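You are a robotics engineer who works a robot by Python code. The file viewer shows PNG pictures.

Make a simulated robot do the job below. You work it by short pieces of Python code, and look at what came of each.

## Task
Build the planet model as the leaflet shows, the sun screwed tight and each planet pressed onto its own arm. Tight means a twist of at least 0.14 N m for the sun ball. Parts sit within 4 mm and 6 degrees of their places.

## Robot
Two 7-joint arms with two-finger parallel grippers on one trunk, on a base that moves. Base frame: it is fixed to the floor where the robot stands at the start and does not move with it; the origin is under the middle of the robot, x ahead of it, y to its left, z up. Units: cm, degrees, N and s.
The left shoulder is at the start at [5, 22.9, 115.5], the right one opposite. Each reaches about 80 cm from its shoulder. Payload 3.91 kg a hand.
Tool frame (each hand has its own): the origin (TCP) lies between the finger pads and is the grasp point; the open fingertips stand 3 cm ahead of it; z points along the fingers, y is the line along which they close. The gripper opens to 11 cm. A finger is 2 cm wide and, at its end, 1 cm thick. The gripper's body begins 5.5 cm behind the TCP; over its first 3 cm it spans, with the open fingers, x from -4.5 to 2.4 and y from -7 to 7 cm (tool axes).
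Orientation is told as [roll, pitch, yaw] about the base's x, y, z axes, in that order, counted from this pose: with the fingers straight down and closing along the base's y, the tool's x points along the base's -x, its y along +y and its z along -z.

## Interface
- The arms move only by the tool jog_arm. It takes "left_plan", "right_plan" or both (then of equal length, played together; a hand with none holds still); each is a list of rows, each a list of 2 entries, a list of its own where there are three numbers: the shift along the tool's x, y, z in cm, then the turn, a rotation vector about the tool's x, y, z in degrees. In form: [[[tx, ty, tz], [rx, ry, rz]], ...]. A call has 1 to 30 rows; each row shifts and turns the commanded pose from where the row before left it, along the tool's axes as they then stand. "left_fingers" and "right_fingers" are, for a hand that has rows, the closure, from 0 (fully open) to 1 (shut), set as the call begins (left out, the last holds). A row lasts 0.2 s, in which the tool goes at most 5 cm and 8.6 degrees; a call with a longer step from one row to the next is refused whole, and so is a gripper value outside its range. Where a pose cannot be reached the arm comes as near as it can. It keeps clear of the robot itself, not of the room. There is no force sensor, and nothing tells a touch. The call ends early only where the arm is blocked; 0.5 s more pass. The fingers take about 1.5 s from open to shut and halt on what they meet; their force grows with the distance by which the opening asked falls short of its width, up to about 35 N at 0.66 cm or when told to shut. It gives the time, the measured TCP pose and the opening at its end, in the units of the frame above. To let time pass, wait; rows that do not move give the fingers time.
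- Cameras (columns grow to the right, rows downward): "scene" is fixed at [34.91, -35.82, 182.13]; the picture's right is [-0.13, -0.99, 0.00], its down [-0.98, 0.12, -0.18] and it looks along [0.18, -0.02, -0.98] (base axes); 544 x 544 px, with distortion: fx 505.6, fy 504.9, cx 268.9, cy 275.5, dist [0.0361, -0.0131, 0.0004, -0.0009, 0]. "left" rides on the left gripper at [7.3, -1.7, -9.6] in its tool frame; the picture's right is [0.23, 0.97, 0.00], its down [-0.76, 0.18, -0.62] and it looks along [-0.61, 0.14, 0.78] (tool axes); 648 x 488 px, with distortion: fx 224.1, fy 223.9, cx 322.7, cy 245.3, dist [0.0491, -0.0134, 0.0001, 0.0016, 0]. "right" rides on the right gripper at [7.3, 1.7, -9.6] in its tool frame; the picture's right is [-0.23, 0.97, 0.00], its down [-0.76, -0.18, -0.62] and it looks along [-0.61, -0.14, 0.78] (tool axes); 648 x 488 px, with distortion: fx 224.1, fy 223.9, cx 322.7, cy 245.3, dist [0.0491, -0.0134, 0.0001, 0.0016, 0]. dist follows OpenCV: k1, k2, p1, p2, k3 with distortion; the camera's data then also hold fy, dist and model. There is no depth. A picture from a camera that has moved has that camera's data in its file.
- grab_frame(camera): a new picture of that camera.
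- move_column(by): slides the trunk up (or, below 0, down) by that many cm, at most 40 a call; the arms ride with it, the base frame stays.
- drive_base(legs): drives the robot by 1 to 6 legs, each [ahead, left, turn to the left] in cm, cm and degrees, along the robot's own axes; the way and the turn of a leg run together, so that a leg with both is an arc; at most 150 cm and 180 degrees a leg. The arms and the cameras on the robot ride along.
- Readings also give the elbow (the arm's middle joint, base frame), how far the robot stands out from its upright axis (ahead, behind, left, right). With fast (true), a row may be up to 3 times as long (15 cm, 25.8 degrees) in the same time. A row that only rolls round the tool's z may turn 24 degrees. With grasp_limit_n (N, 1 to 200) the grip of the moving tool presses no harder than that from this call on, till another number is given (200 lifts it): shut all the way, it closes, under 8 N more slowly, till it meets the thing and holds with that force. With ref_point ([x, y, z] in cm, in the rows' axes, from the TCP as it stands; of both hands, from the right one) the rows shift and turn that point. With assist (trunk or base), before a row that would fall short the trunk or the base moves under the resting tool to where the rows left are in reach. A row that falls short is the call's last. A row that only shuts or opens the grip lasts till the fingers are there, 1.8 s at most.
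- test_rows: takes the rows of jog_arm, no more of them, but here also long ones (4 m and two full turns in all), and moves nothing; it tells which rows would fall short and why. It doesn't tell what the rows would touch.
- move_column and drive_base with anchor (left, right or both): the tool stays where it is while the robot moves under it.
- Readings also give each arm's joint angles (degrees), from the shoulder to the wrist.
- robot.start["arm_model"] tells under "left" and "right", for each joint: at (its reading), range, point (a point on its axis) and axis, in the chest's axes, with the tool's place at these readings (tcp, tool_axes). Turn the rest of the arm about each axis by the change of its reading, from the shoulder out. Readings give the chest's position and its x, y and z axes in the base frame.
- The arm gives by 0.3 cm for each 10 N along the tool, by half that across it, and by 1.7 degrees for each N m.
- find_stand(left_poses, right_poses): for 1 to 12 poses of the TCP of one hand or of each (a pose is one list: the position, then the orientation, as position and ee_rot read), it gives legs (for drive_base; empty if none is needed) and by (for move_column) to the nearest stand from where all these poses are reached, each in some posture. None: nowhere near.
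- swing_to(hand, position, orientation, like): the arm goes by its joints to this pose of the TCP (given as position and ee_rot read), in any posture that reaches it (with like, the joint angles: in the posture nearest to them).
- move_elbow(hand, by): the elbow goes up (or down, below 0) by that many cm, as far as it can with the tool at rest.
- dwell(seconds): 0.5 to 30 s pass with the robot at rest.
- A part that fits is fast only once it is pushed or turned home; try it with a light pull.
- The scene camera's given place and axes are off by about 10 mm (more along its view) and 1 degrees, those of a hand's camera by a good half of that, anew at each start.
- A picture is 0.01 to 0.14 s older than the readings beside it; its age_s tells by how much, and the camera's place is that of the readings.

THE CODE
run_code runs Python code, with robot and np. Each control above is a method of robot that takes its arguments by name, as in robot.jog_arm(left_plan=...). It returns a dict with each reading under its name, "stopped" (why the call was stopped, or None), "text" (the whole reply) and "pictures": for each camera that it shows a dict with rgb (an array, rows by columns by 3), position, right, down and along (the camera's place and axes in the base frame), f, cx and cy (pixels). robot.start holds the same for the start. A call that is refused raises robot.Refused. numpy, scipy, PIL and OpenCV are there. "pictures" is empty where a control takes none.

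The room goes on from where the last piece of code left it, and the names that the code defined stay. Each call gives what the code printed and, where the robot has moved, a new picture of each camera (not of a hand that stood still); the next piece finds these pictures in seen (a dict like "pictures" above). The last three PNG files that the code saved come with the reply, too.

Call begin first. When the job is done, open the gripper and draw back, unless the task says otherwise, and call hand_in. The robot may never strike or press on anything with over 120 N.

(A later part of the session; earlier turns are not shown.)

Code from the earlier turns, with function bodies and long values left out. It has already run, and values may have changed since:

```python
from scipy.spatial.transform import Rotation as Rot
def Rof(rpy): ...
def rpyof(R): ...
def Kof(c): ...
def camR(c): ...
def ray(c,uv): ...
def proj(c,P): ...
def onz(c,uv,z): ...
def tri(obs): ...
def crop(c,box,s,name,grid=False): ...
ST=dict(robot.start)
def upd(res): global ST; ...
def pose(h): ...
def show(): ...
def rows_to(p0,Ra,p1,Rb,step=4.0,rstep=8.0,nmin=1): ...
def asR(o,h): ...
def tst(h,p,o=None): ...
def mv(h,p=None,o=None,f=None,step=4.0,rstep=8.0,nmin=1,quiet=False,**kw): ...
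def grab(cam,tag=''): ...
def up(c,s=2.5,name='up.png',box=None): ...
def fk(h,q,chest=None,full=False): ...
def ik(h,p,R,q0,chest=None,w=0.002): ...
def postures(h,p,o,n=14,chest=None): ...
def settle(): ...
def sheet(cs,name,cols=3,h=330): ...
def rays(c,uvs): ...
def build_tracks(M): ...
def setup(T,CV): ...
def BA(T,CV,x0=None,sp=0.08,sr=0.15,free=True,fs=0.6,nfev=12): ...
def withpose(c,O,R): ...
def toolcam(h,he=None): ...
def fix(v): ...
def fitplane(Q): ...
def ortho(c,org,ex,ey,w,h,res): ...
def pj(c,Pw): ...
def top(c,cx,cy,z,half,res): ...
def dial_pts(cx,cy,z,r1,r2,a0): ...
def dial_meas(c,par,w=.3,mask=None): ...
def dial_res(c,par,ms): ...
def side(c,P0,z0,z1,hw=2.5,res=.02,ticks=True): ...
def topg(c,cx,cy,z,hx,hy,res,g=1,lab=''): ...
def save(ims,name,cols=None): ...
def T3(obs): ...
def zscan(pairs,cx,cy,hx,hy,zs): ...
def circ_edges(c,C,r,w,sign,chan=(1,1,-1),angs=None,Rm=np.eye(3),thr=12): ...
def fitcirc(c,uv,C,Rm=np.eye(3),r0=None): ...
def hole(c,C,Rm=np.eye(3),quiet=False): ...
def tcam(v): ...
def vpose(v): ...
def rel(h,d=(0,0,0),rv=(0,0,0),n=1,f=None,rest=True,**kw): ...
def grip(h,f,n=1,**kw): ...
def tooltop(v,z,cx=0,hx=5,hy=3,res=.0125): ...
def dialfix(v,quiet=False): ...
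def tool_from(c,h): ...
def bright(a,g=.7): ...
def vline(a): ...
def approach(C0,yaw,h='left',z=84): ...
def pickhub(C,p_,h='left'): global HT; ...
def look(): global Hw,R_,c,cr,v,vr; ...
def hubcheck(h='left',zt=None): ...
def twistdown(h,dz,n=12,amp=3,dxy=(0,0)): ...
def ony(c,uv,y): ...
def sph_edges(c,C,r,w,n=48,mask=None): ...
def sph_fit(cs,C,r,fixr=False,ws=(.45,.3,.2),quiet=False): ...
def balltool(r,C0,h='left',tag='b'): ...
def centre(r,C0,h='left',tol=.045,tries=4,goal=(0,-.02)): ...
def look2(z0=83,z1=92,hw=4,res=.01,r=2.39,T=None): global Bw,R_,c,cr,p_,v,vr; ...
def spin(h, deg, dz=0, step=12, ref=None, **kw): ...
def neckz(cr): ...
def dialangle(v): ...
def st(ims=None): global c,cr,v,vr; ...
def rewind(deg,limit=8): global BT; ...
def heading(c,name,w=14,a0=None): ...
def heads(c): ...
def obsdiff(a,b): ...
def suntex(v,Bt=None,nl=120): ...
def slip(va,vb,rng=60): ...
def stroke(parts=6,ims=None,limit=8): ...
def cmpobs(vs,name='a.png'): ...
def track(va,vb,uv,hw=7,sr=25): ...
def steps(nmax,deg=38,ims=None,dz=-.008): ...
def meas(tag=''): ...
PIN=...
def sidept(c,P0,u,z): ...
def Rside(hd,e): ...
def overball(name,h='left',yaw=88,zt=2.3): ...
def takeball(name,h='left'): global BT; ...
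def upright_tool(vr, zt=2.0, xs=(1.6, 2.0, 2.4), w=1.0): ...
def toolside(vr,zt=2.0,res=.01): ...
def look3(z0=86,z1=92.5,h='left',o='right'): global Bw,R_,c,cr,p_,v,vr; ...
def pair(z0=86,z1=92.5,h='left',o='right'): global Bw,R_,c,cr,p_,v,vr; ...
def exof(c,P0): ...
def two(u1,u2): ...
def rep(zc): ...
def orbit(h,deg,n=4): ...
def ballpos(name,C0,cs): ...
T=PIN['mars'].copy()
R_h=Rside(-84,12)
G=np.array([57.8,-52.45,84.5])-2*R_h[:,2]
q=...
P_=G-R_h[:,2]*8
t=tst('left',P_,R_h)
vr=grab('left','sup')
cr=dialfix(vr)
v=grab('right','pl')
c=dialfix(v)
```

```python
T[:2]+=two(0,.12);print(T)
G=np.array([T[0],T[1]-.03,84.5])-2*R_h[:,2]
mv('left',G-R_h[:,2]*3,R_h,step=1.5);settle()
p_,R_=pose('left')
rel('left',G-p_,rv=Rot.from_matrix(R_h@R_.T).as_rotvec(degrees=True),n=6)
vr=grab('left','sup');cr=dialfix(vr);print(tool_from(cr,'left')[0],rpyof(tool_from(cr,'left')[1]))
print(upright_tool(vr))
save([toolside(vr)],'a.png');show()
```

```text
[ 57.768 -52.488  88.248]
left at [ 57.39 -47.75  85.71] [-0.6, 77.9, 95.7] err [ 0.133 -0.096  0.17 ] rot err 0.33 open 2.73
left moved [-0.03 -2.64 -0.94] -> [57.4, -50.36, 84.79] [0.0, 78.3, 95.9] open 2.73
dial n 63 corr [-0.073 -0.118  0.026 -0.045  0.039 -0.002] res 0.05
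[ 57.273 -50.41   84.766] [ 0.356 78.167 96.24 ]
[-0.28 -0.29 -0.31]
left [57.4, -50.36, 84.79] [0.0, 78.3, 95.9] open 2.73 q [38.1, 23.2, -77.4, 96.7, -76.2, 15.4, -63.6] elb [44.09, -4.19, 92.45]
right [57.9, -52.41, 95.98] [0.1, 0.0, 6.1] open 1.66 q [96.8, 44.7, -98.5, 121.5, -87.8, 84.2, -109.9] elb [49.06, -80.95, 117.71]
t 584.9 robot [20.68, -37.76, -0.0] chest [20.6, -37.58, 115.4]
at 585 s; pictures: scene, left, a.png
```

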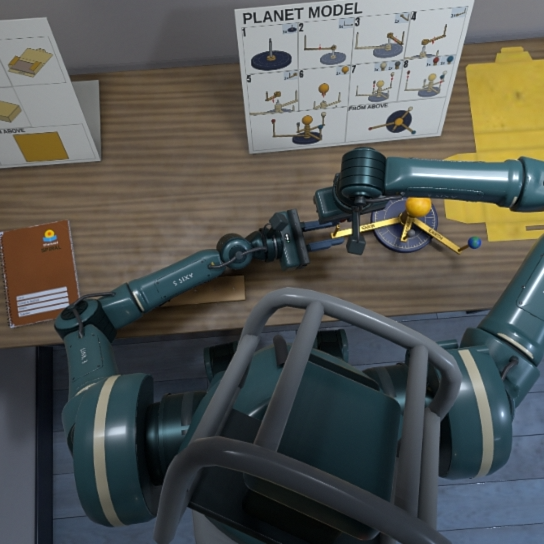

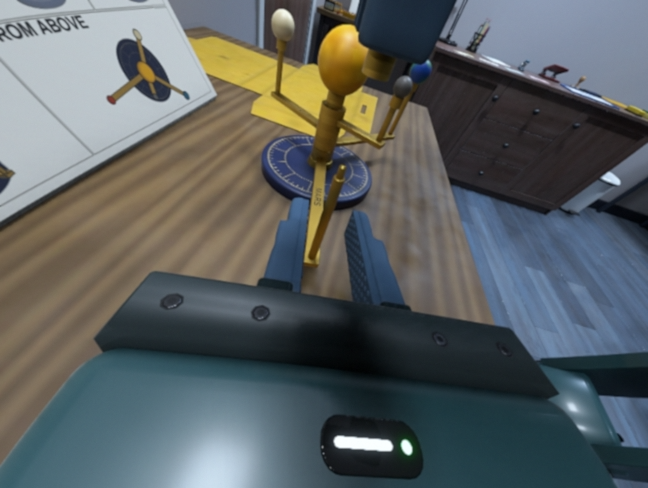

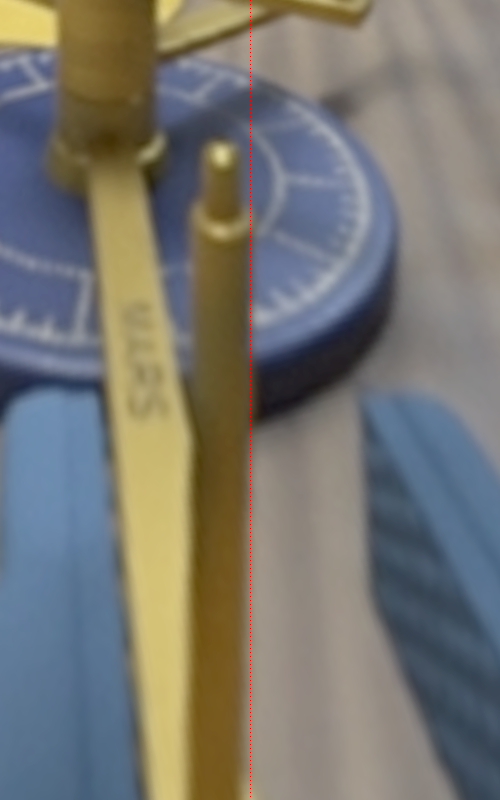

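```python
rel('left',pose('left')[1]@np.array([0,-.2,.1]),n=3)
vr=grab('left','sup');print(upright_tool(vr))
mv('right',[57.9,-52.5,94.2],[0,0,6],step=1);settle()
vr=grab('left','sup');u=upright_tool(vr);print(u)
if abs(np.median(u))<.2:
    grip('left',.9);grip('left',1.0,grasp_limit_n=7);
    vr=grab('left','sup');print(upright_tool(vr))
save(pair(86,92.5,h='right',o='left'),'a.png');show()
```

```text
left moved [ 0.13 -0.28  0.05] -> [57.53, -50.64, 84.84] [0.0, 78.3, 95.9] open 2.73
[-0.4 -0.1 -0.1]
right at [ 57.88 -52.47  94.2 ] [0.1, 0.0, 6.1] err [-0.02  0.03  0.  ] rot err 0.14 open 1.66
[-0.41 -0.1  -0.1 ]
left opening 1.12 [57.52, -50.62, 84.81] [-0.1, 78.1, 95.8]
left opening 0.53 [57.52, -50.62, 84.81] [-0.3, 78.1, 95.7]
[-0.07 -0.43 -0.47]
dial n 72 corr [ 0.015 -0.083 -0.045  0.035 -0.008  0.017] res 0.08
dial n 57 corr [-0.093  0.098 -0.043 -0.069  0.092  0.003] res 0.07
ball world [ 57.846 -52.518  92.008] off [ 0.078 -0.029  3.761] rpy [0.21  0.021 6.184] | holder [ 57.407 -50.498  84.742]
left [57.52, -50.62, 84.81] [-0.3, 78.1, 95.7] open 0.53 q [38.1, 22.8, -77.2, 96.2, -76.0, 15.7, -63.9] elb [44.1, -4.58, 92.64]
right [57.87, -52.48, 94.24] [0.1, 0.0, 6.1] open 1.66 q [94.8, 44.8, -99.7, 121.3, -90.3, 82.7, -110.0] elb [48.96, -81.09, 116.89]
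t 590.4 robot [20.68, -37.76, -0.0] chest [20.6, -37.58, 115.4]
at 590 s; pictures: scene, right, left, a.png
```

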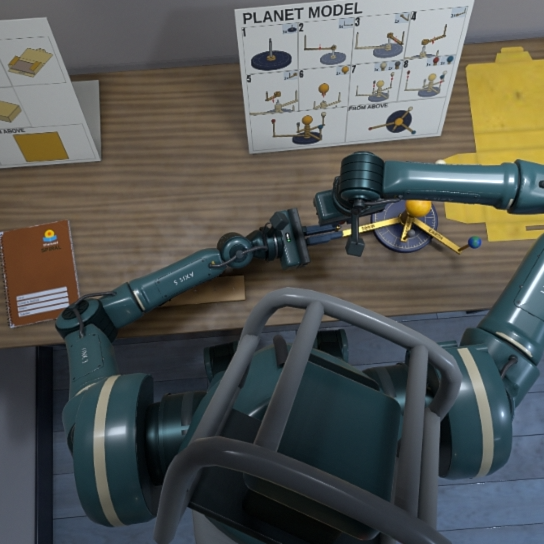

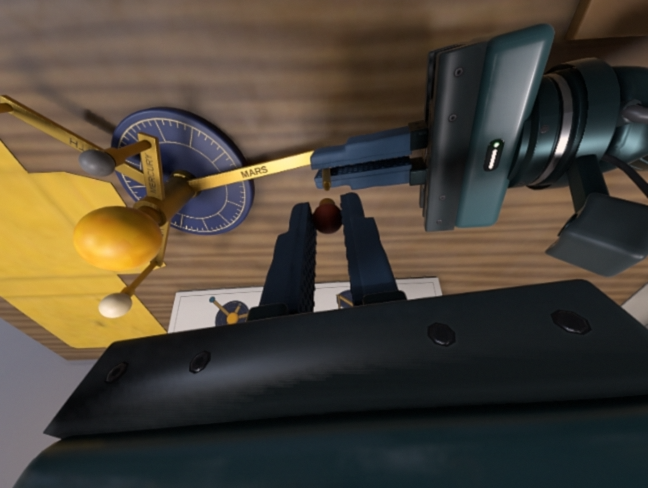

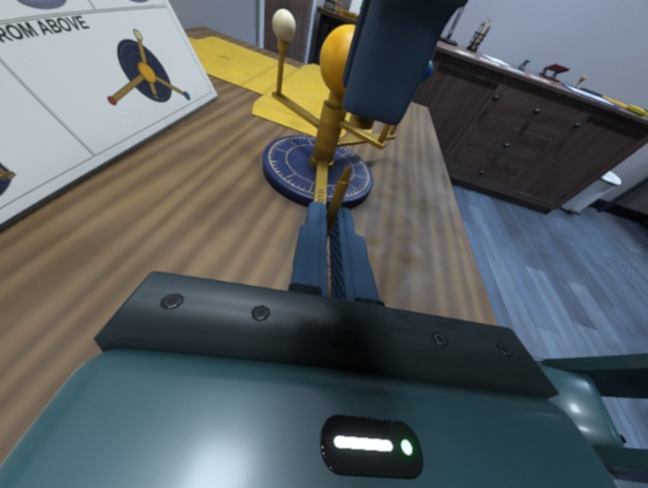

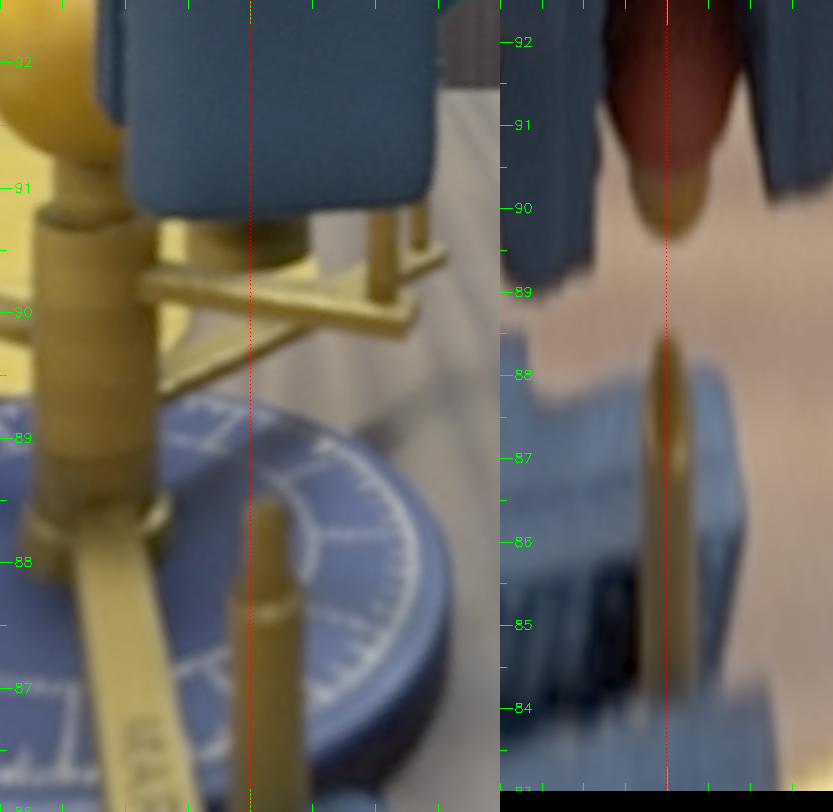

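```python
grip('left',1.0,grasp_limit_n=30)
rel('left',[0,0,.18],n=2)
d=two(.13,0.0);print(d)
rel('right',[d[0],d[1],-1.0],n=4)
save(pair(86,92,h='right',o='left'),'a.png');show()
```

```text
left opening 0.48 [57.52, -50.62, 84.81] [-0.3, 78.1, 95.7]
left moved [0.18 0.06 0.21] -> [57.7, -50.56, 85.02] [-0.5, 77.7, 95.5] open 0.48
[-0.13   0.009]
right moved [ 0.04  0.19 -1.03] -> [57.92, -52.3, 93.2] [0.0, 0.0, 6.1] open 1.66
dial n 74 corr [-0.046 -0.134 -0.028  0.068 -0.017  0.09 ] res 0.05
dial n 59 corr [-0.072  0.002 -0.017 -0.071  0.042 -0.016] res 0.07
ball world [ 57.77  -52.417  90.916] off [0.002 0.071 2.668] rpy [0.156 0.043 6.125] | holder [ 57.534 -50.555  85.011]
left [57.68, -50.56, 85.02] [-0.2, 77.6, 95.8] open 0.48 q [39.6, 23.0, -78.5, 96.6, -77.1, 14.9, -61.5] elb [44.76, -4.55, 93.14]
right [57.92, -52.3, 93.2] [0.0, 0.0, 6.1] open 1.66 q [93.6, 44.5, -100.4, 121.3, -91.8, 81.8, -109.6] elb [48.94, -80.85, 116.84]
t 594.9 robot [20.68, -37.76, -0.0] chest [20.61, -37.58, 115.4]
at 595 s; pictures: scene, right, a.png
```

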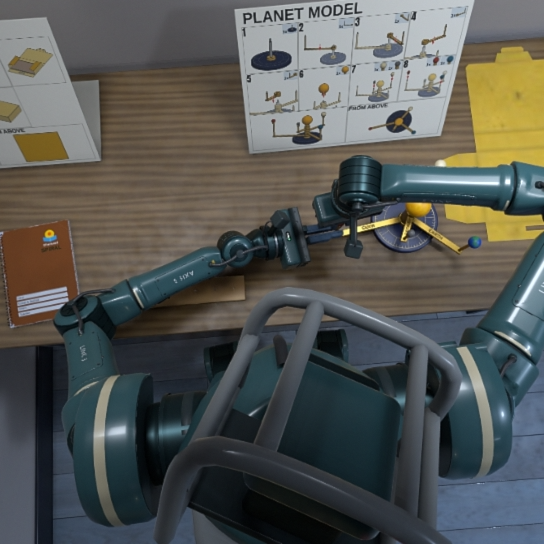

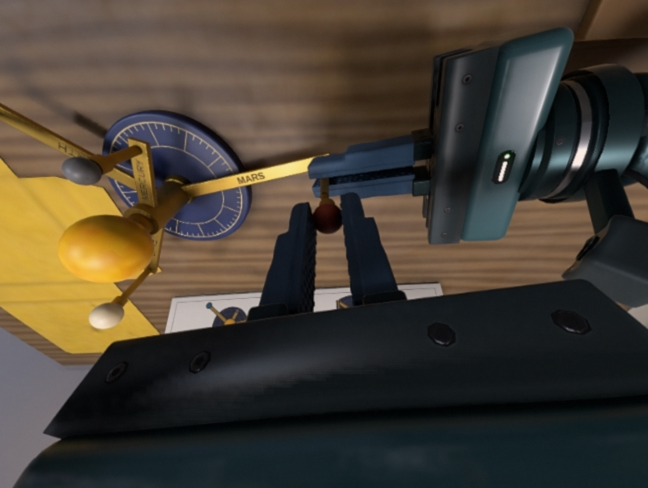

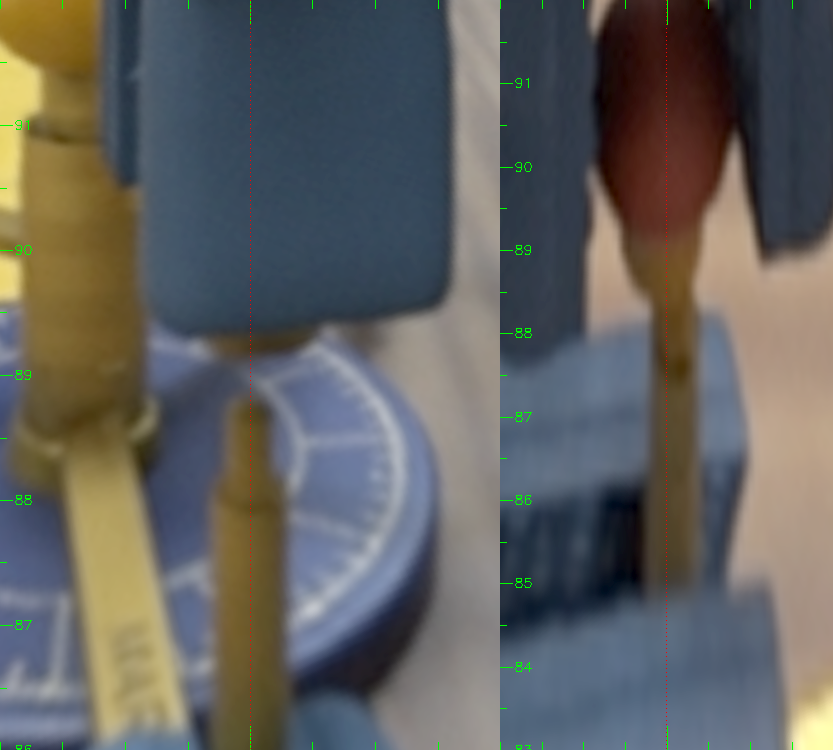

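```python
d=two(-.14,.18);print(d)
rel('right',[d[0],d[1],0.15],n=3)
save(pair(86,92,h='right',o='left'),'a.png');show()
```

```text
[ 0.121 -0.191]
right moved [-0.1  -0.35  0.22] -> [57.82, -52.65, 93.42] [0.1, 0.0, 6.1] open 1.66
dial n 72 corr [ 0.017 -0.053 -0.052  0.047 -0.017  0.112] res 0.07
dial n 58 corr [-0.066  0.    -0.006 -0.052  0.034 -0.021] res 0.06
ball world [ 57.729 -52.605  91.148] off [-0.04  -0.117  2.9  ] rpy [ 0.23  -0.071  6.208] | holder [ 57.531 -50.556  85.016]
left [57.68, -50.56, 85.02] [-0.4, 77.6, 95.7] open 0.48 q [39.6, 23.0, -78.4, 96.6, -77.1, 15.0, -61.6] elb [44.46, -4.71, 93.02]
right [57.82, -52.65, 93.42] [0.1, 0.0, 6.1] open 1.66 q [93.8, 44.9, -100.3, 121.4, -91.6, 82.0, -109.8] elb [49.08, -80.93, 116.74]
t 596.4 robot [20.68, -37.76, -0.0] chest [20.61, -37.58, 115.4]
at 596 s; pictures: scene, a.png
```

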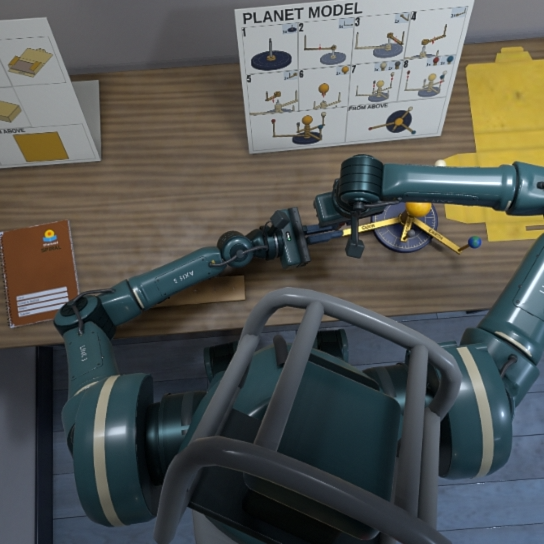

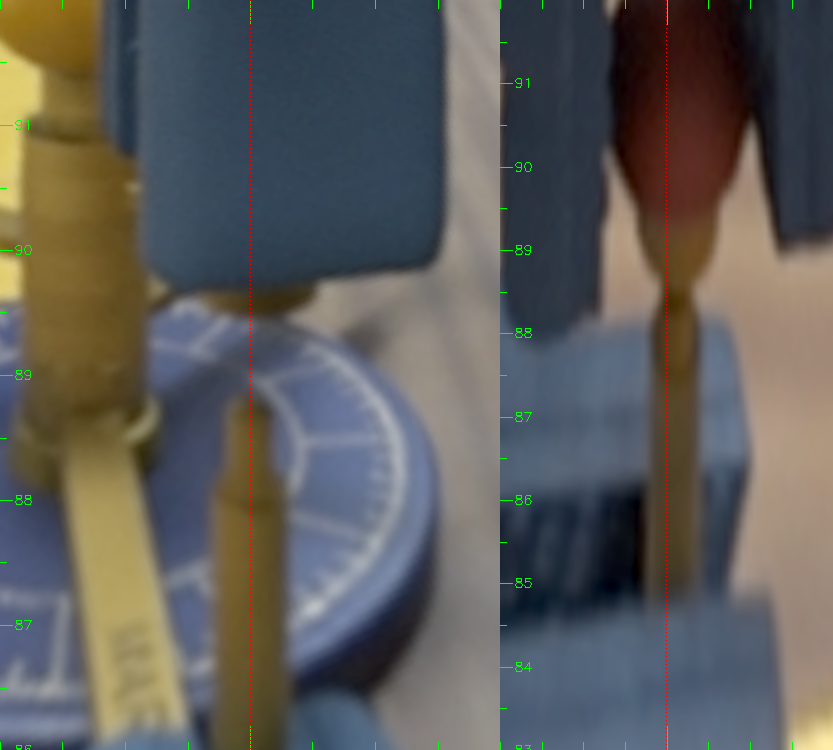

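```python
d=two(-.10,0);print(d)
rel('right',[d[0],d[1],-0.4],n=3)
save(pair(86,92,h='right',o='left'),'a.png');show()
```

```text
[ 0.1   -0.006]
right moved [ 0.1   0.09 -0.41] -> [57.92, -52.56, 93.01] [0.1, 0.0, 6.1] open 1.66
dial n 74 corr [ 0.068 -0.014 -0.03   0.032 -0.038  0.046] res 0.07
dial n 58 corr [-0.089  0.    -0.014 -0.082  0.026 -0.012] res 0.05
ball world [ 57.863 -52.527  90.701] off [ 0.095 -0.039  2.453] rpy [0.204 0.006 6.162] | holder [ 57.525 -50.556  85.013]
left [57.68, -50.56, 85.02] [-0.3, 77.7, 95.6] open 0.48 q [39.5, 23.0, -78.4, 96.6, -77.1, 15.0, -61.6] elb [44.64, -4.67, 93.11]
right [57.92, -52.56, 93.01] [0.1, 0.0, 6.1] open 1.66 q [93.3, 44.6, -100.5, 121.0, -92.2, 81.6, -109.9] elb [49.03, -80.98, 116.56]
t 597.9 robot [20.68, -37.76, -0.0] chest [20.61, -37.58, 115.4]
at 598 s; pictures: scene, right, a.png
```

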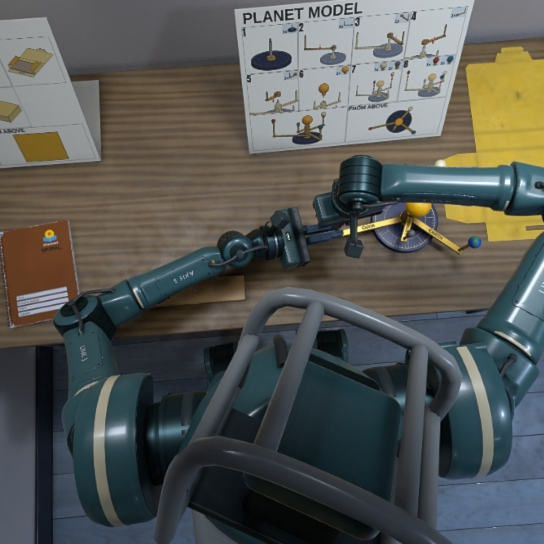

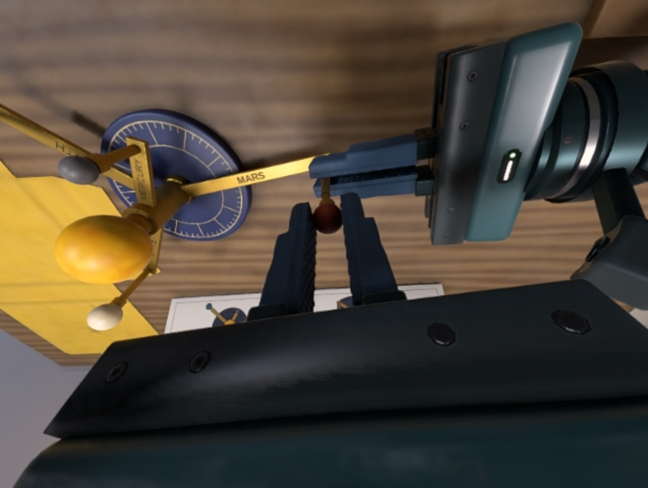

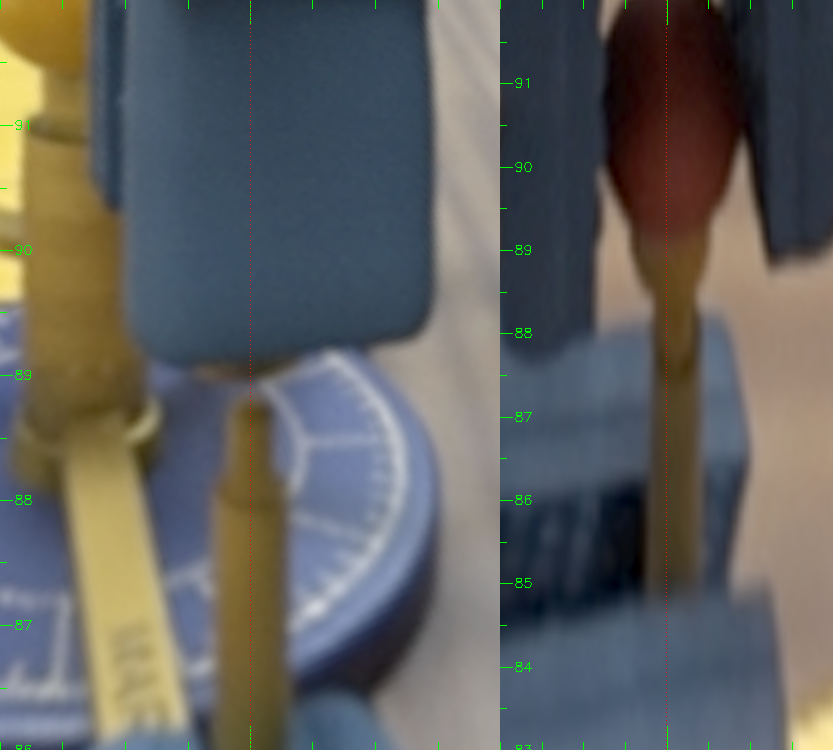

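```python
def rep2(zc):
    a=pair(86.5,91,h='right',o='left');print('   lag %.2f'%(Bw[2]-zc),'ball-holder %.2f'%(Bw[2]-tool_from(cr,'left')[0][2]));return a
zc=90.70;ims=[]
d=two(0,.07)
rel('right',[d[0],d[1],-0.25],n=3);zc-=.25;ims+=rep2(zc)
rel('right',[0,0,-0.35],n=3);zc-=.35;ims+=rep2(zc)
save(ims,'a.png')
```

```text
right moved [ 0.03 -0.01 -0.28] -> [57.95, -52.57, 92.73] [0.1, 0.0, 6.1] open 1.66
dial n 78 corr [ 0.02  -0.054 -0.034  0.046 -0.021  0.075] res 0.06
dial n 55 corr [-0.088 -0.006 -0.007 -0.084  0.009 -0.024] res 0.04
ball world [ 57.849 -52.647  90.408] off [ 0.081 -0.159  2.16 ] rpy [ 0.191 -0.003  6.192] | holder [ 57.522 -50.558  85.011]
   lag -0.04 ball-holder 5.40
right moved [ 0.01  0.01 -0.21] -> [57.96, -52.56, 92.52] [0.4, 0.1, 6.1] open 1.66
dial n 75 corr [-0.072 -0.061 -0.027  0.001  0.027  0.103] res 0.05
dial n 53 corr [ 0.011 -0.007 -0.044 -0.011  0.043  0.038] res 0.05
ball world [ 57.839 -52.644  90.158] off [ 0.071 -0.156  1.911] rpy [0.301 0.031 6.235] | holder [ 57.541 -50.563  84.938]
   lag 0.06 ball-holder 5.22
at 601 s; pictures: scene, right, a.png
```

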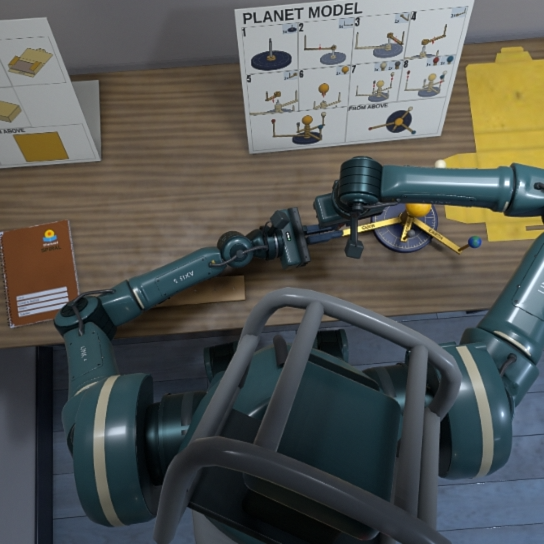

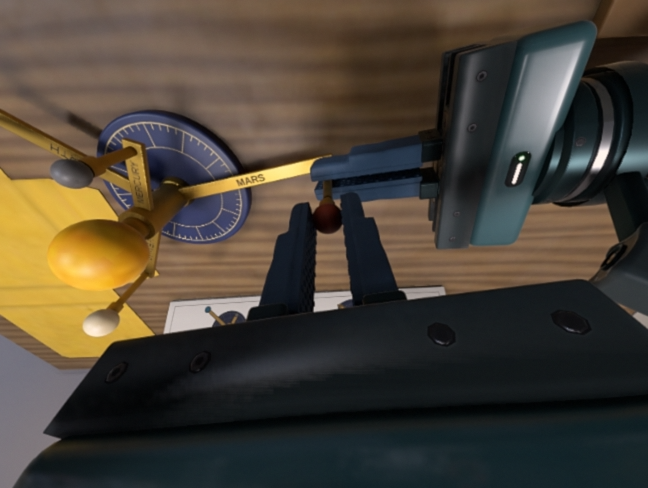

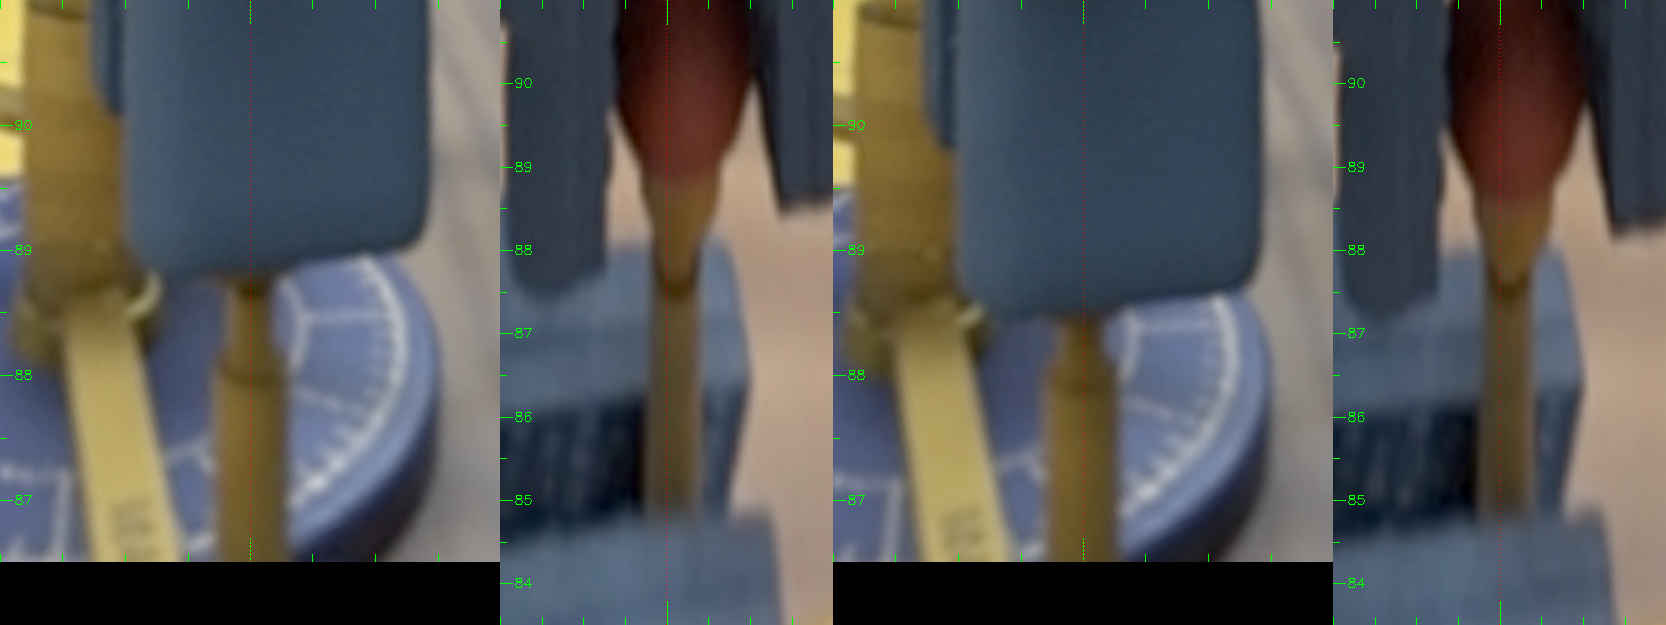

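```python
vl=grab('left','x');vs=grab('scene','s');vv=grab('right','x')
save([bright(vl['rgb']),bright(vv['rgb'])],'a.png')
crop(vs,(250,130,410,290),5,'b.png')
pl,Rl=pose('left');pr,Rr=pose('right')
cam=pl+Rl@np.array([7.3,-1.7,-9.6]);print('left cam',cam,'in right tool frame',Rr.T@(cam-pr))
print(pose('left'),pose('right'))
```

```text
left cam [ 58.552 -42.568  94.15 ] in right tool frame [-1.648  9.883 -1.563]
(array([ 57.68, -50.56,  85.  ]), array([[ 0.022, -0.995,  0.102],
       [-0.208, -0.105, -0.972],
       [ 0.978,  0.   , -0.21 ]])) (array([ 57.96, -52.56,  92.52]), array([[-0.994, -0.106, -0.002],
       [-0.106,  0.994,  0.007],
       [ 0.002,  0.007, -1.   ]]))
at 601 s; pictures: a.png, b.png
```

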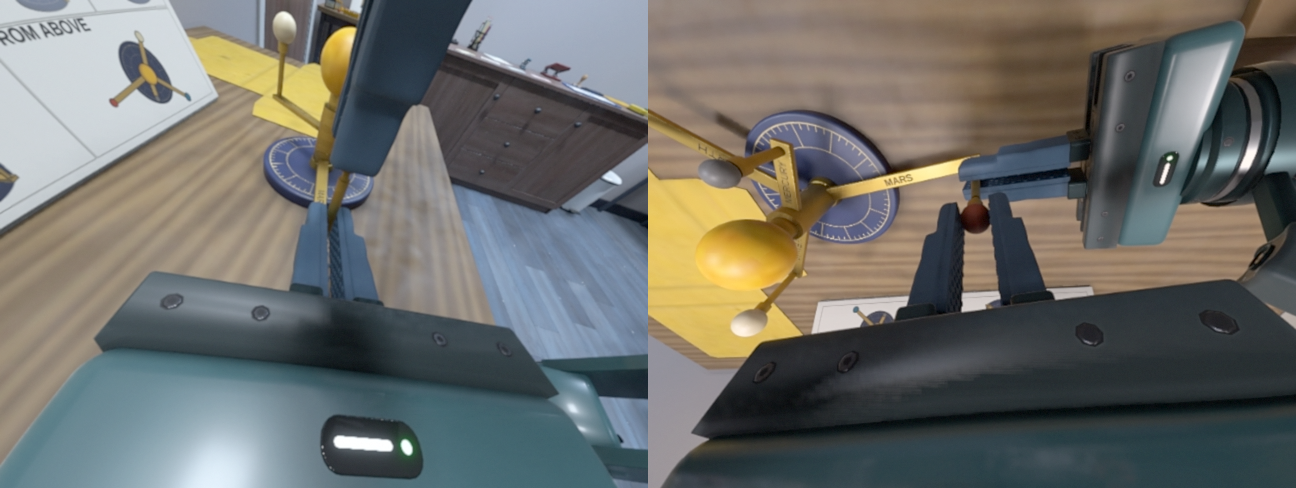

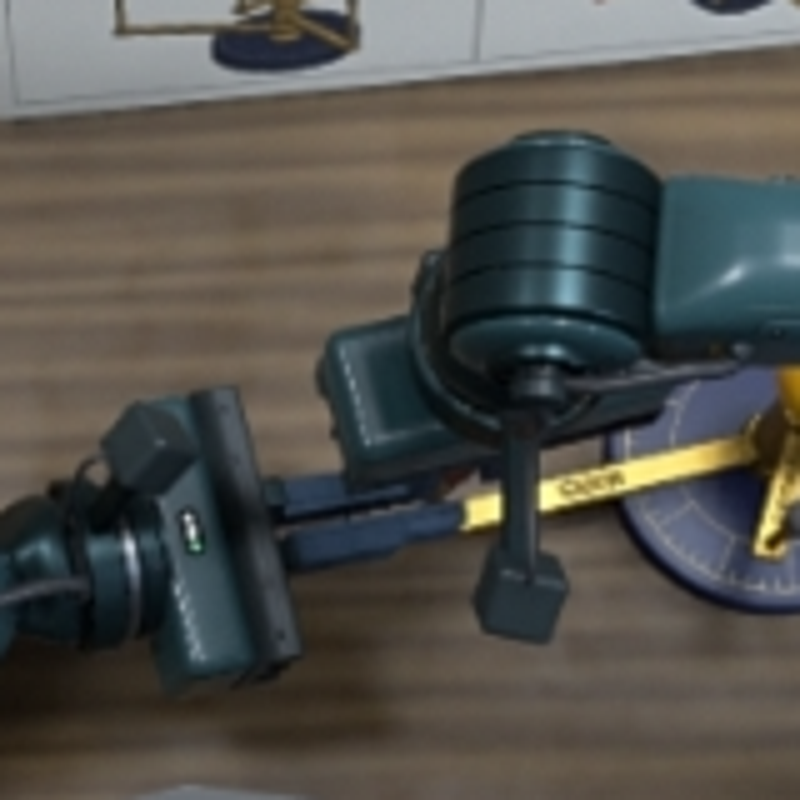

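```python
ims=[]
for i in range(3):
    rel('right',[0,0,-0.3],n=3);zc-=.3;a=rep2(zc);ims.append(a[1])
    if Bw[2]-zc>.45: break
save(ims+[a[0]],'a.png');show()
```

```text
right moved [ 0.08 -0.09 -0.52] -> [58.04, -52.65, 92.0] [0.4, 0.1, 6.2] open 1.66
dial n 73 corr [ 0.024  0.003 -0.07   0.019  0.001  0.118] res 0.06
dial n 49 corr [-0.015 -0.039 -0.068  0.029 -0.027  0.042] res 0.05
ball world [ 57.868 -52.646  89.726] off [ 0.1   -0.158  1.478] rpy [0.4   0.058 6.187] | holder [ 57.573 -50.601  84.982]
   lag -0.07 ball-holder 4.74
right moved [-0.12 -0.02 -0.19] -> [57.92, -52.67, 91.81] [0.5, 0.0, 6.2] open 1.66
dial n 74 corr [-0.04  -0.061 -0.034  0.066 -0.103  0.032] res 0.08
dial n 45 corr [-0.082 -0.093  0.045 -0.029 -0.068  0.011] res 0.06
ball world [ 57.788 -52.614  89.557] off [ 0.02  -0.126  1.309] rpy [ 0.568 -0.068  6.309] | holder [ 57.528 -50.578  84.983]
   lag 0.06 ball-holder 4.57
right moved [ 0.17  0.09 -0.01] -> [58.09, -52.58, 91.8] [0.5, 0.1, 6.2] open 1.66
dial n 75 corr [-0.112 -0.085 -0.047  0.059 -0.041  0.125] res 0.09
dial n 44 corr [-0.044 -0.084 -0.041 -0.019 -0.014  0.028] res 0.09
ball world [ 57.848 -52.576  89.483] off [ 0.08  -0.087  1.235] rpy [0.576 0.024 6.272] | holder [ 57.559 -50.568  84.873]
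   lag 0.28 ball-holder 4.61
left [57.67, -50.59, 84.94] [0.6, 78.2, 96.7] open 0.48 q [38.5, 22.8, -77.5, 96.2, -76.2, 15.4, -63.1] elb [44.17, -4.4, 92.72]
right [58.09, -52.58, 91.8] [0.5, 0.1, 6.2] open 1.66 q [91.7, 44.8, -101.2, 120.7, -93.8, 80.3, -110.2] elb [48.7, -80.98, 115.73]
t 605.0 robot [20.68, -37.76, -0.0] chest [20.59, -37.55, 115.4]
at 605 s; pictures: scene, right, a.png
```

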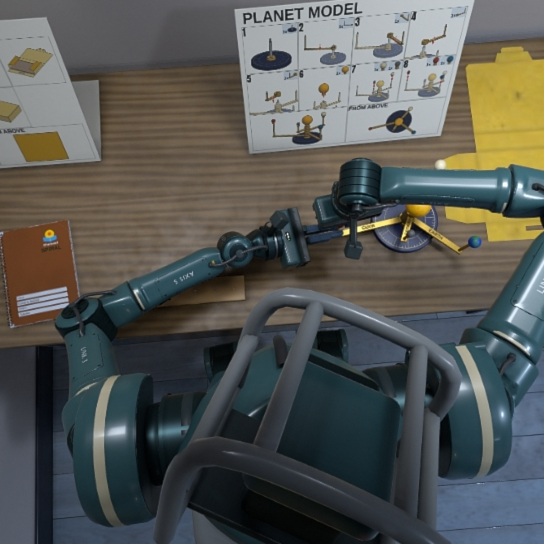

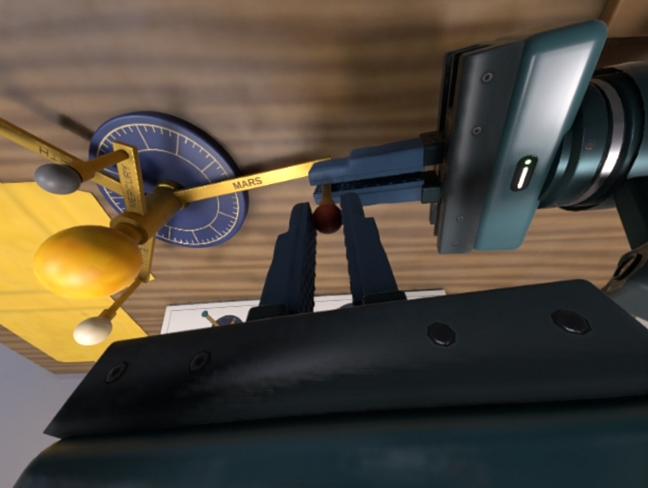

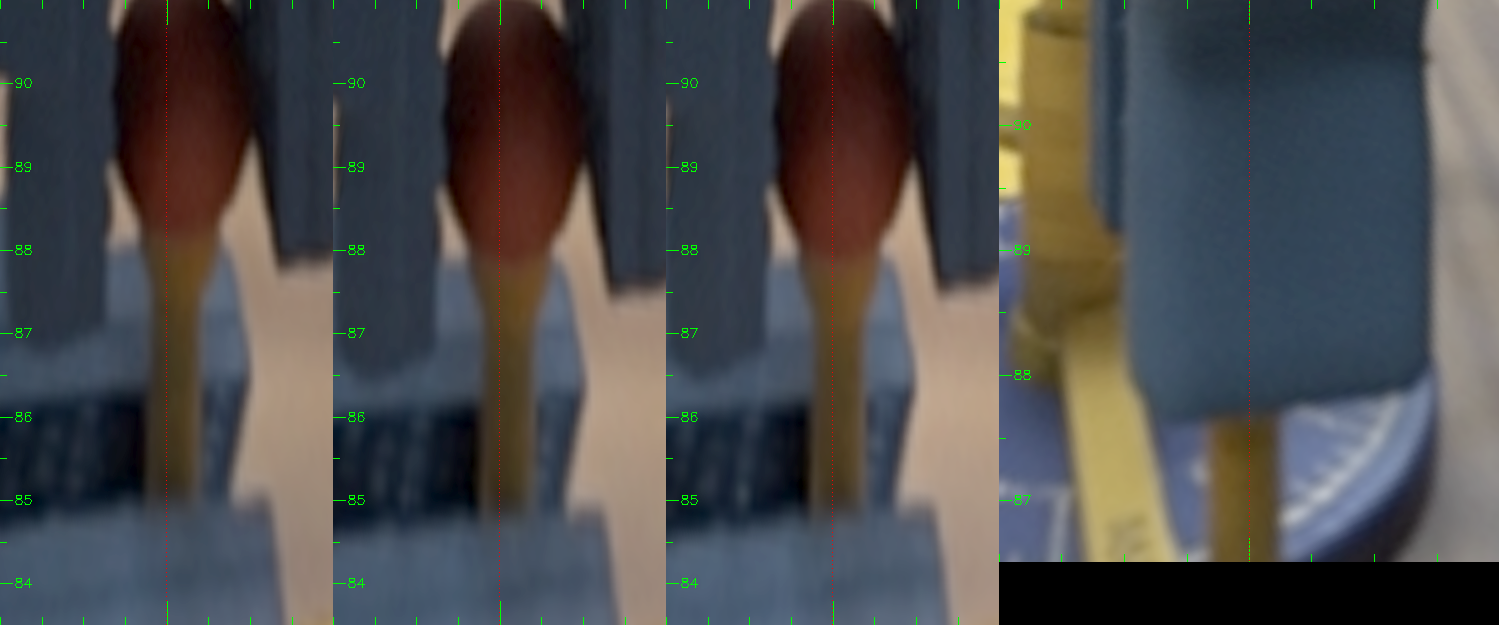

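```python
ims=[]
rel('right',[0,0,-0.3],n=3);zc-=.3;a=rep2(zc);ims.append(a[1])
print('PULL')
rel('right',[0,0,0.7],n=4);zc+=.7;a=rep2(zc);ims.append(a[1])
rel('right',[0,0,0.25],n=3);zc+=.25;a=rep2(zc);ims.append(a[1])
save(ims+[a[0]],'a.png');show()
```

```text
right moved [-0.14  0.01 -0.11] -> [57.95, -52.57, 91.69] [0.4, 0.1, 6.2] open 1.66
dial n 74 corr [ 0.003 -0.001 -0.065  0.035 -0.022  0.123] res 0.08
dial n 45 corr [-0.068  0.051  0.093 -0.031  0.052  0.007] res 0.07
ball world [ 57.857 -52.524  89.377] off [ 0.089 -0.036  1.129] rpy [0.427 0.004 6.287] | holder [ 57.561 -50.491  84.865]
   lag 0.48 ball-holder 4.51
PULL
right moved [0.   0.04 0.1 ] -> [57.95, -52.53, 91.79] [0.6, 0.1, 6.2] open 1.66
dial n 72 corr [-0.058 -0.036 -0.044  0.097 -0.017  0.066] res 0.07
dial n 47 corr [-0.035 -0.004 -0.031 -0.036 -0.022 -0.001] res 0.07
ball world [ 57.844 -52.6    89.55 ] off [ 0.076 -0.112  1.302] rpy [0.602 0.024 6.264] | holder [ 57.563 -50.574  84.979]
   lag -0.05 ball-holder 4.57
right moved [ 0.   -0.12  0.15] -> [57.95, -52.65, 91.94] [0.5, 0.1, 6.2] open 1.66
dial n 73 corr [-0.062 -0.03  -0.062  0.023 -0.052  0.072] res 0.08
dial n 50 corr [-0.17  -0.07  -0.05  -0.045 -0.019 -0.038] res 0.06
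ball world [ 57.796 -52.663  89.669] off [ 0.028 -0.175  1.421] rpy [ 0.563 -0.059  6.213] | holder [ 57.525 -50.617  85.065]
   lag -0.18 ball-holder 4.60
left [57.68, -50.48, 85.07] [0.1, 77.9, 96.1] open 0.48 q [39.4, 23.0, -78.2, 96.6, -76.9, 15.1, -61.8] elb [44.47, -4.41, 92.86]
right [57.95, -52.65, 91.94] [0.5, 0.1, 6.2] open 1.66 q [91.9, 45.0, -101.0, 120.9, -93.6, 80.5, -110.2] elb [48.49, -81.02, 115.64]
t 609.0 robot [20.68, -37.76, -0.0] chest [20.61, -37.58, 115.4]
at 609 s; pictures: scene, a.png
```

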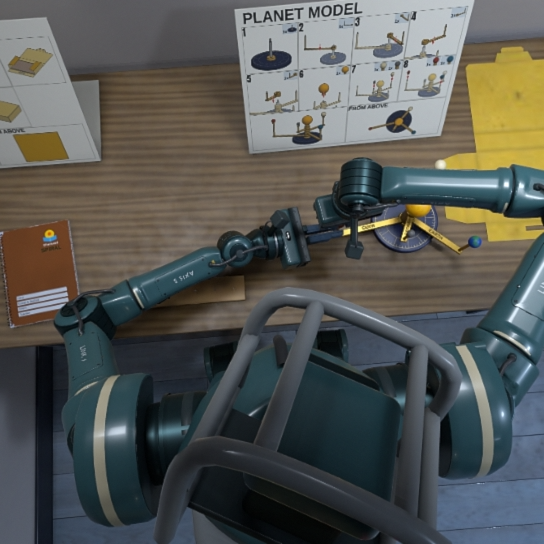

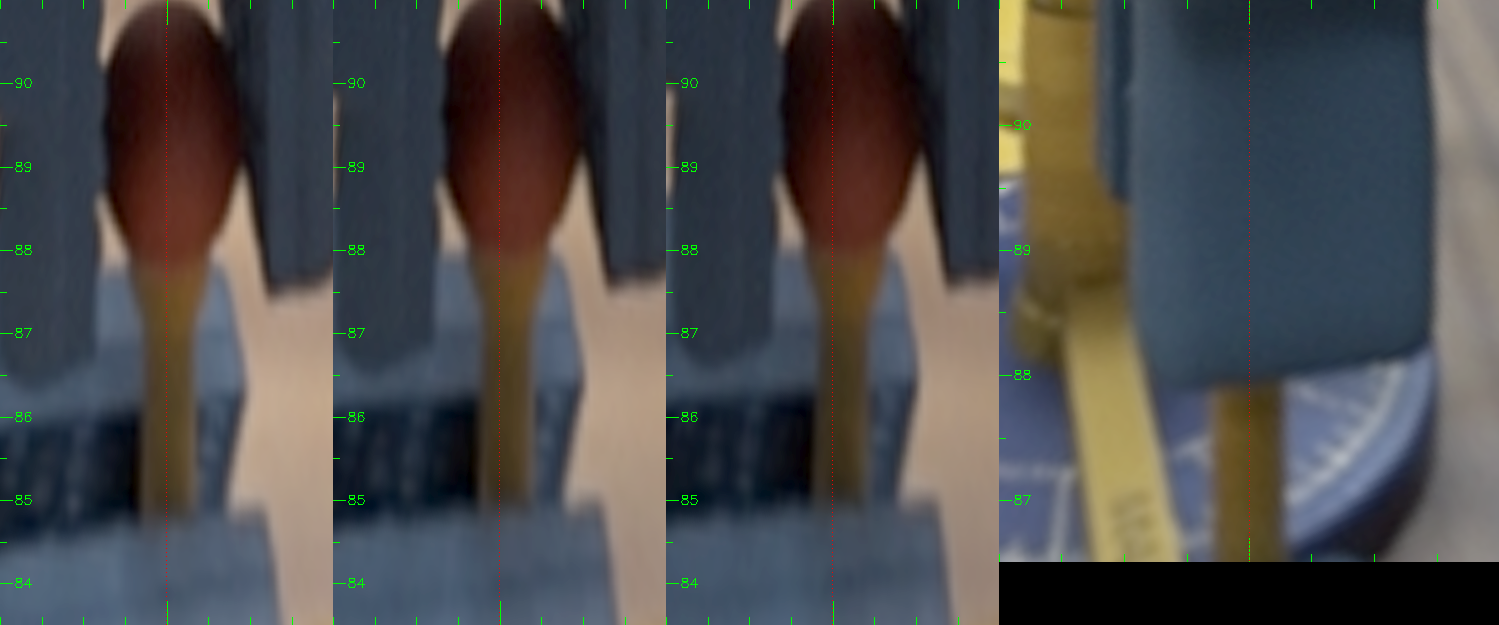

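```python
rel('right',[0,0,-0.75],n=5);zc-=.75;rep2(zc)
rel('right',[0,0,0.4],n=3);zc+=.4;rep2(zc)
grip('right',0.7)
rel('right',[0,0,8],n=8)
vr=grab('left','sup');cr=dialfix(vr);v=grab('right','pl');c=dialfix(v)
Bmars=ballpos('mars',[T[0],T[1]-.1,89.6],[cr,c])
save([vline(bright(side(cr,T,85,92,hw=2,res=.008)))],'a.png');print(heads(c));show()
```

```text
right moved [ 0.    0.02 -0.25] -> [57.95, -52.63, 91.69] [0.3, 0.1, 6.2] open 1.66
dial n 76 corr [-0.04   0.    -0.008  0.04  -0.031  0.055] res 0.06
dial n 48 corr [-0.121 -0.029  0.082 -0.073  0.026 -0.093] res 0.06
ball world [ 57.827 -52.558  89.438] off [ 0.058 -0.07   1.19 ] rpy [ 0.439 -0.035  6.335] | holder [ 57.557 -50.506  84.889]
   lag 0.34 ball-holder 4.55
right moved [0.   0.04 0.15] -> [57.95, -52.59, 91.84] [0.3, 0.2, 6.3] open 1.66
dial n 73 corr [-0.019 -0.04  -0.069  0.086 -0.07   0.069] res 0.07
dial n 53 corr [-0.004 -0.014  0.022  0.01   0.055 -0.028] res 0.05
ball world [ 57.86  -52.579  89.506] off [ 0.092 -0.091  1.259] rpy [0.428 0.04  6.249] | holder [ 57.585 -50.517  84.908]
   lag 0.01 ball-holder 4.60
right opening 3.27 [58.06, -52.77, 91.58] [0.3, 0.1, 5.6]
right moved [-0.24  0.17  8.  ] -> [57.82, -52.6, 99.58] [0.3, 0.1, 5.6] open 3.27
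dial n 55 corr [-0.062  0.112 -0.006 -0.077  0.062  0.008] res 0.06
dial n 72 corr [-0.008  0.009 -0.022  0.026 -0.033  0.049] res 0.07
sphere [ 57.746 -52.559  89.647   0.878] res 0.010 [47, 47]
mars r 15.54 heading 96.3 z 89.65
{'mars': None, 'earth': (226.8, 13), 'venus': None, 'mercury': (154.7, 10)}
left [57.61, -50.69, 85.02] [-0.3, 77.9, 95.6] open 0.48 q [39.4, 23.1, -78.3, 96.7, -77.0, 15.1, -61.8] elb [44.75, -4.35, 93.06]
right [57.82, -52.6, 99.58] [0.3, 0.1, 5.6] open 3.27 q [99.2, 45.4, -93.9, 121.2, -82.9, 88.6, -110.3] elb [48.75, -81.25, 118.76]
t 615.8 robot [20.68, -37.76, -0.0] chest [20.61, -37.59, 115.4]
at 616 s; pictures: scene, right, a.png
```

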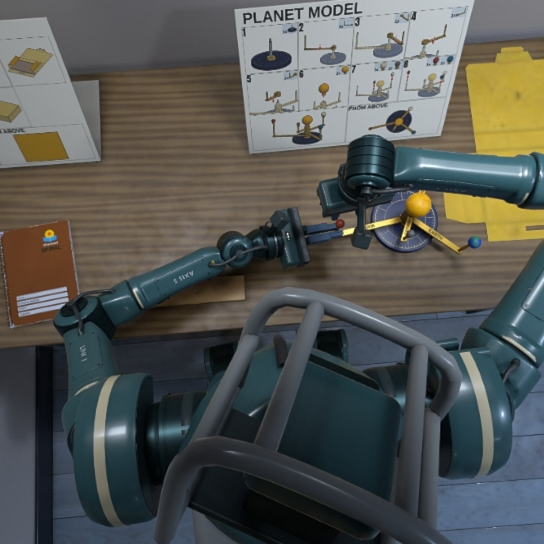

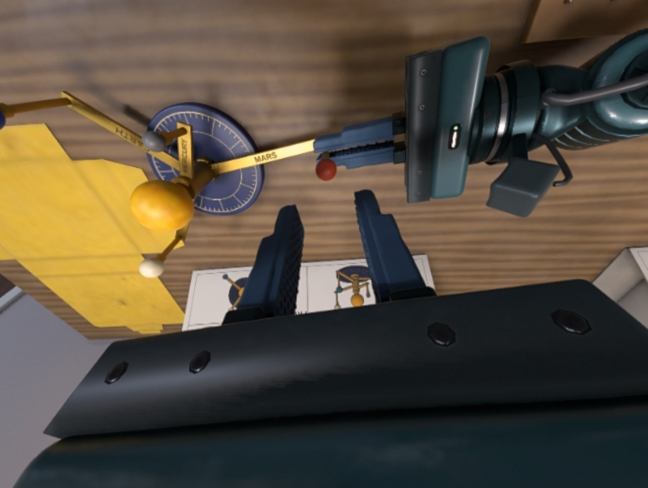

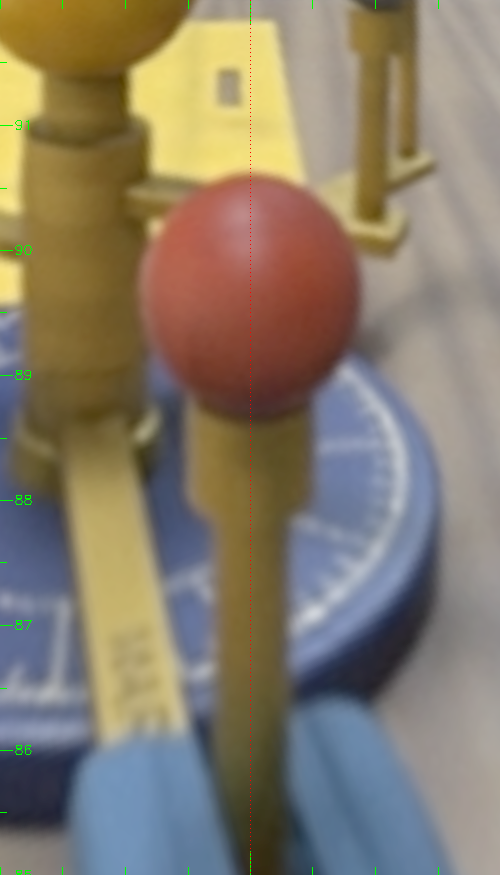

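```python
rel('left',[-.15,0,-.2],n=3)
grip('left',0.75)
vr=grab('left','sup');cr=dialfix(vr);v=grab('right','pl');c=dialfix(v)
Bmars=ballpos('mars',Bmars,[cr,c])
rel('left',-pose('left')[1][:,2]*8,n=6)
vr=grab('left','sup');cr=dialfix(vr);v=grab('right','pl');c=dialfix(v)
Bmars=ballpos('mars',Bmars,[cr,c]);print(heads(c));show()
```

```text
left moved [-0.15  0.2  -0.07] -> [57.46, -50.49, 84.95] [-0.6, 78.2, 95.6] open 0.48
left opening 2.81 [57.48, -50.51, 84.8] [-0.4, 78.2, 95.2]
dial n 58 corr [-0.082 -0.069 -0.056 -0.053  0.002  0.029] res 0.07
dial n 73 corr [-0.012  0.011 -0.028  0.015 -0.043  0.051] res 0.09
sphere [ 57.571 -52.492  89.478   0.878] res 0.008 [46, 48]
mars r 15.63 heading 97.0 z 89.48
left moved [-0.62  7.96  1.43] -> [56.86, -42.55, 86.23] [-0.4, 78.2, 95.1] open 2.81
dial n 45 corr [-0.155 -0.05   0.046 -0.086  0.108  0.004] res 0.06
dial n 73 corr [-0.006  0.022 -0.022  0.018 -0.034  0.05 ] res 0.08
sphere [ 57.581 -52.489  89.482   0.878] res 0.009 [44, 48]
mars r 15.63 heading 96.9 z 89.48
{'mars': None, 'earth': (227.0, 13), 'venus': None, 'mercury': (154.8, 10)}
left [56.86, -42.55, 86.23] [-0.4, 78.2, 95.1] open 2.81 q [32.7, 36.0, -69.5, 106.5, -69.3, 21.9, -70.7] elb [40.52, 2.03, 93.7]
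right [57.81, -52.6, 99.57] [0.3, 0.1, 5.7] open 3.27 q [99.2, 45.4, -93.9, 121.2, -83.0, 88.6, -110.3] elb [48.75, -81.25, 118.76]
t 621.3 robot [20.68, -37.76, -0.0] chest [20.6, -37.58, 115.4]
at 621 s; pictures: scene, left
```

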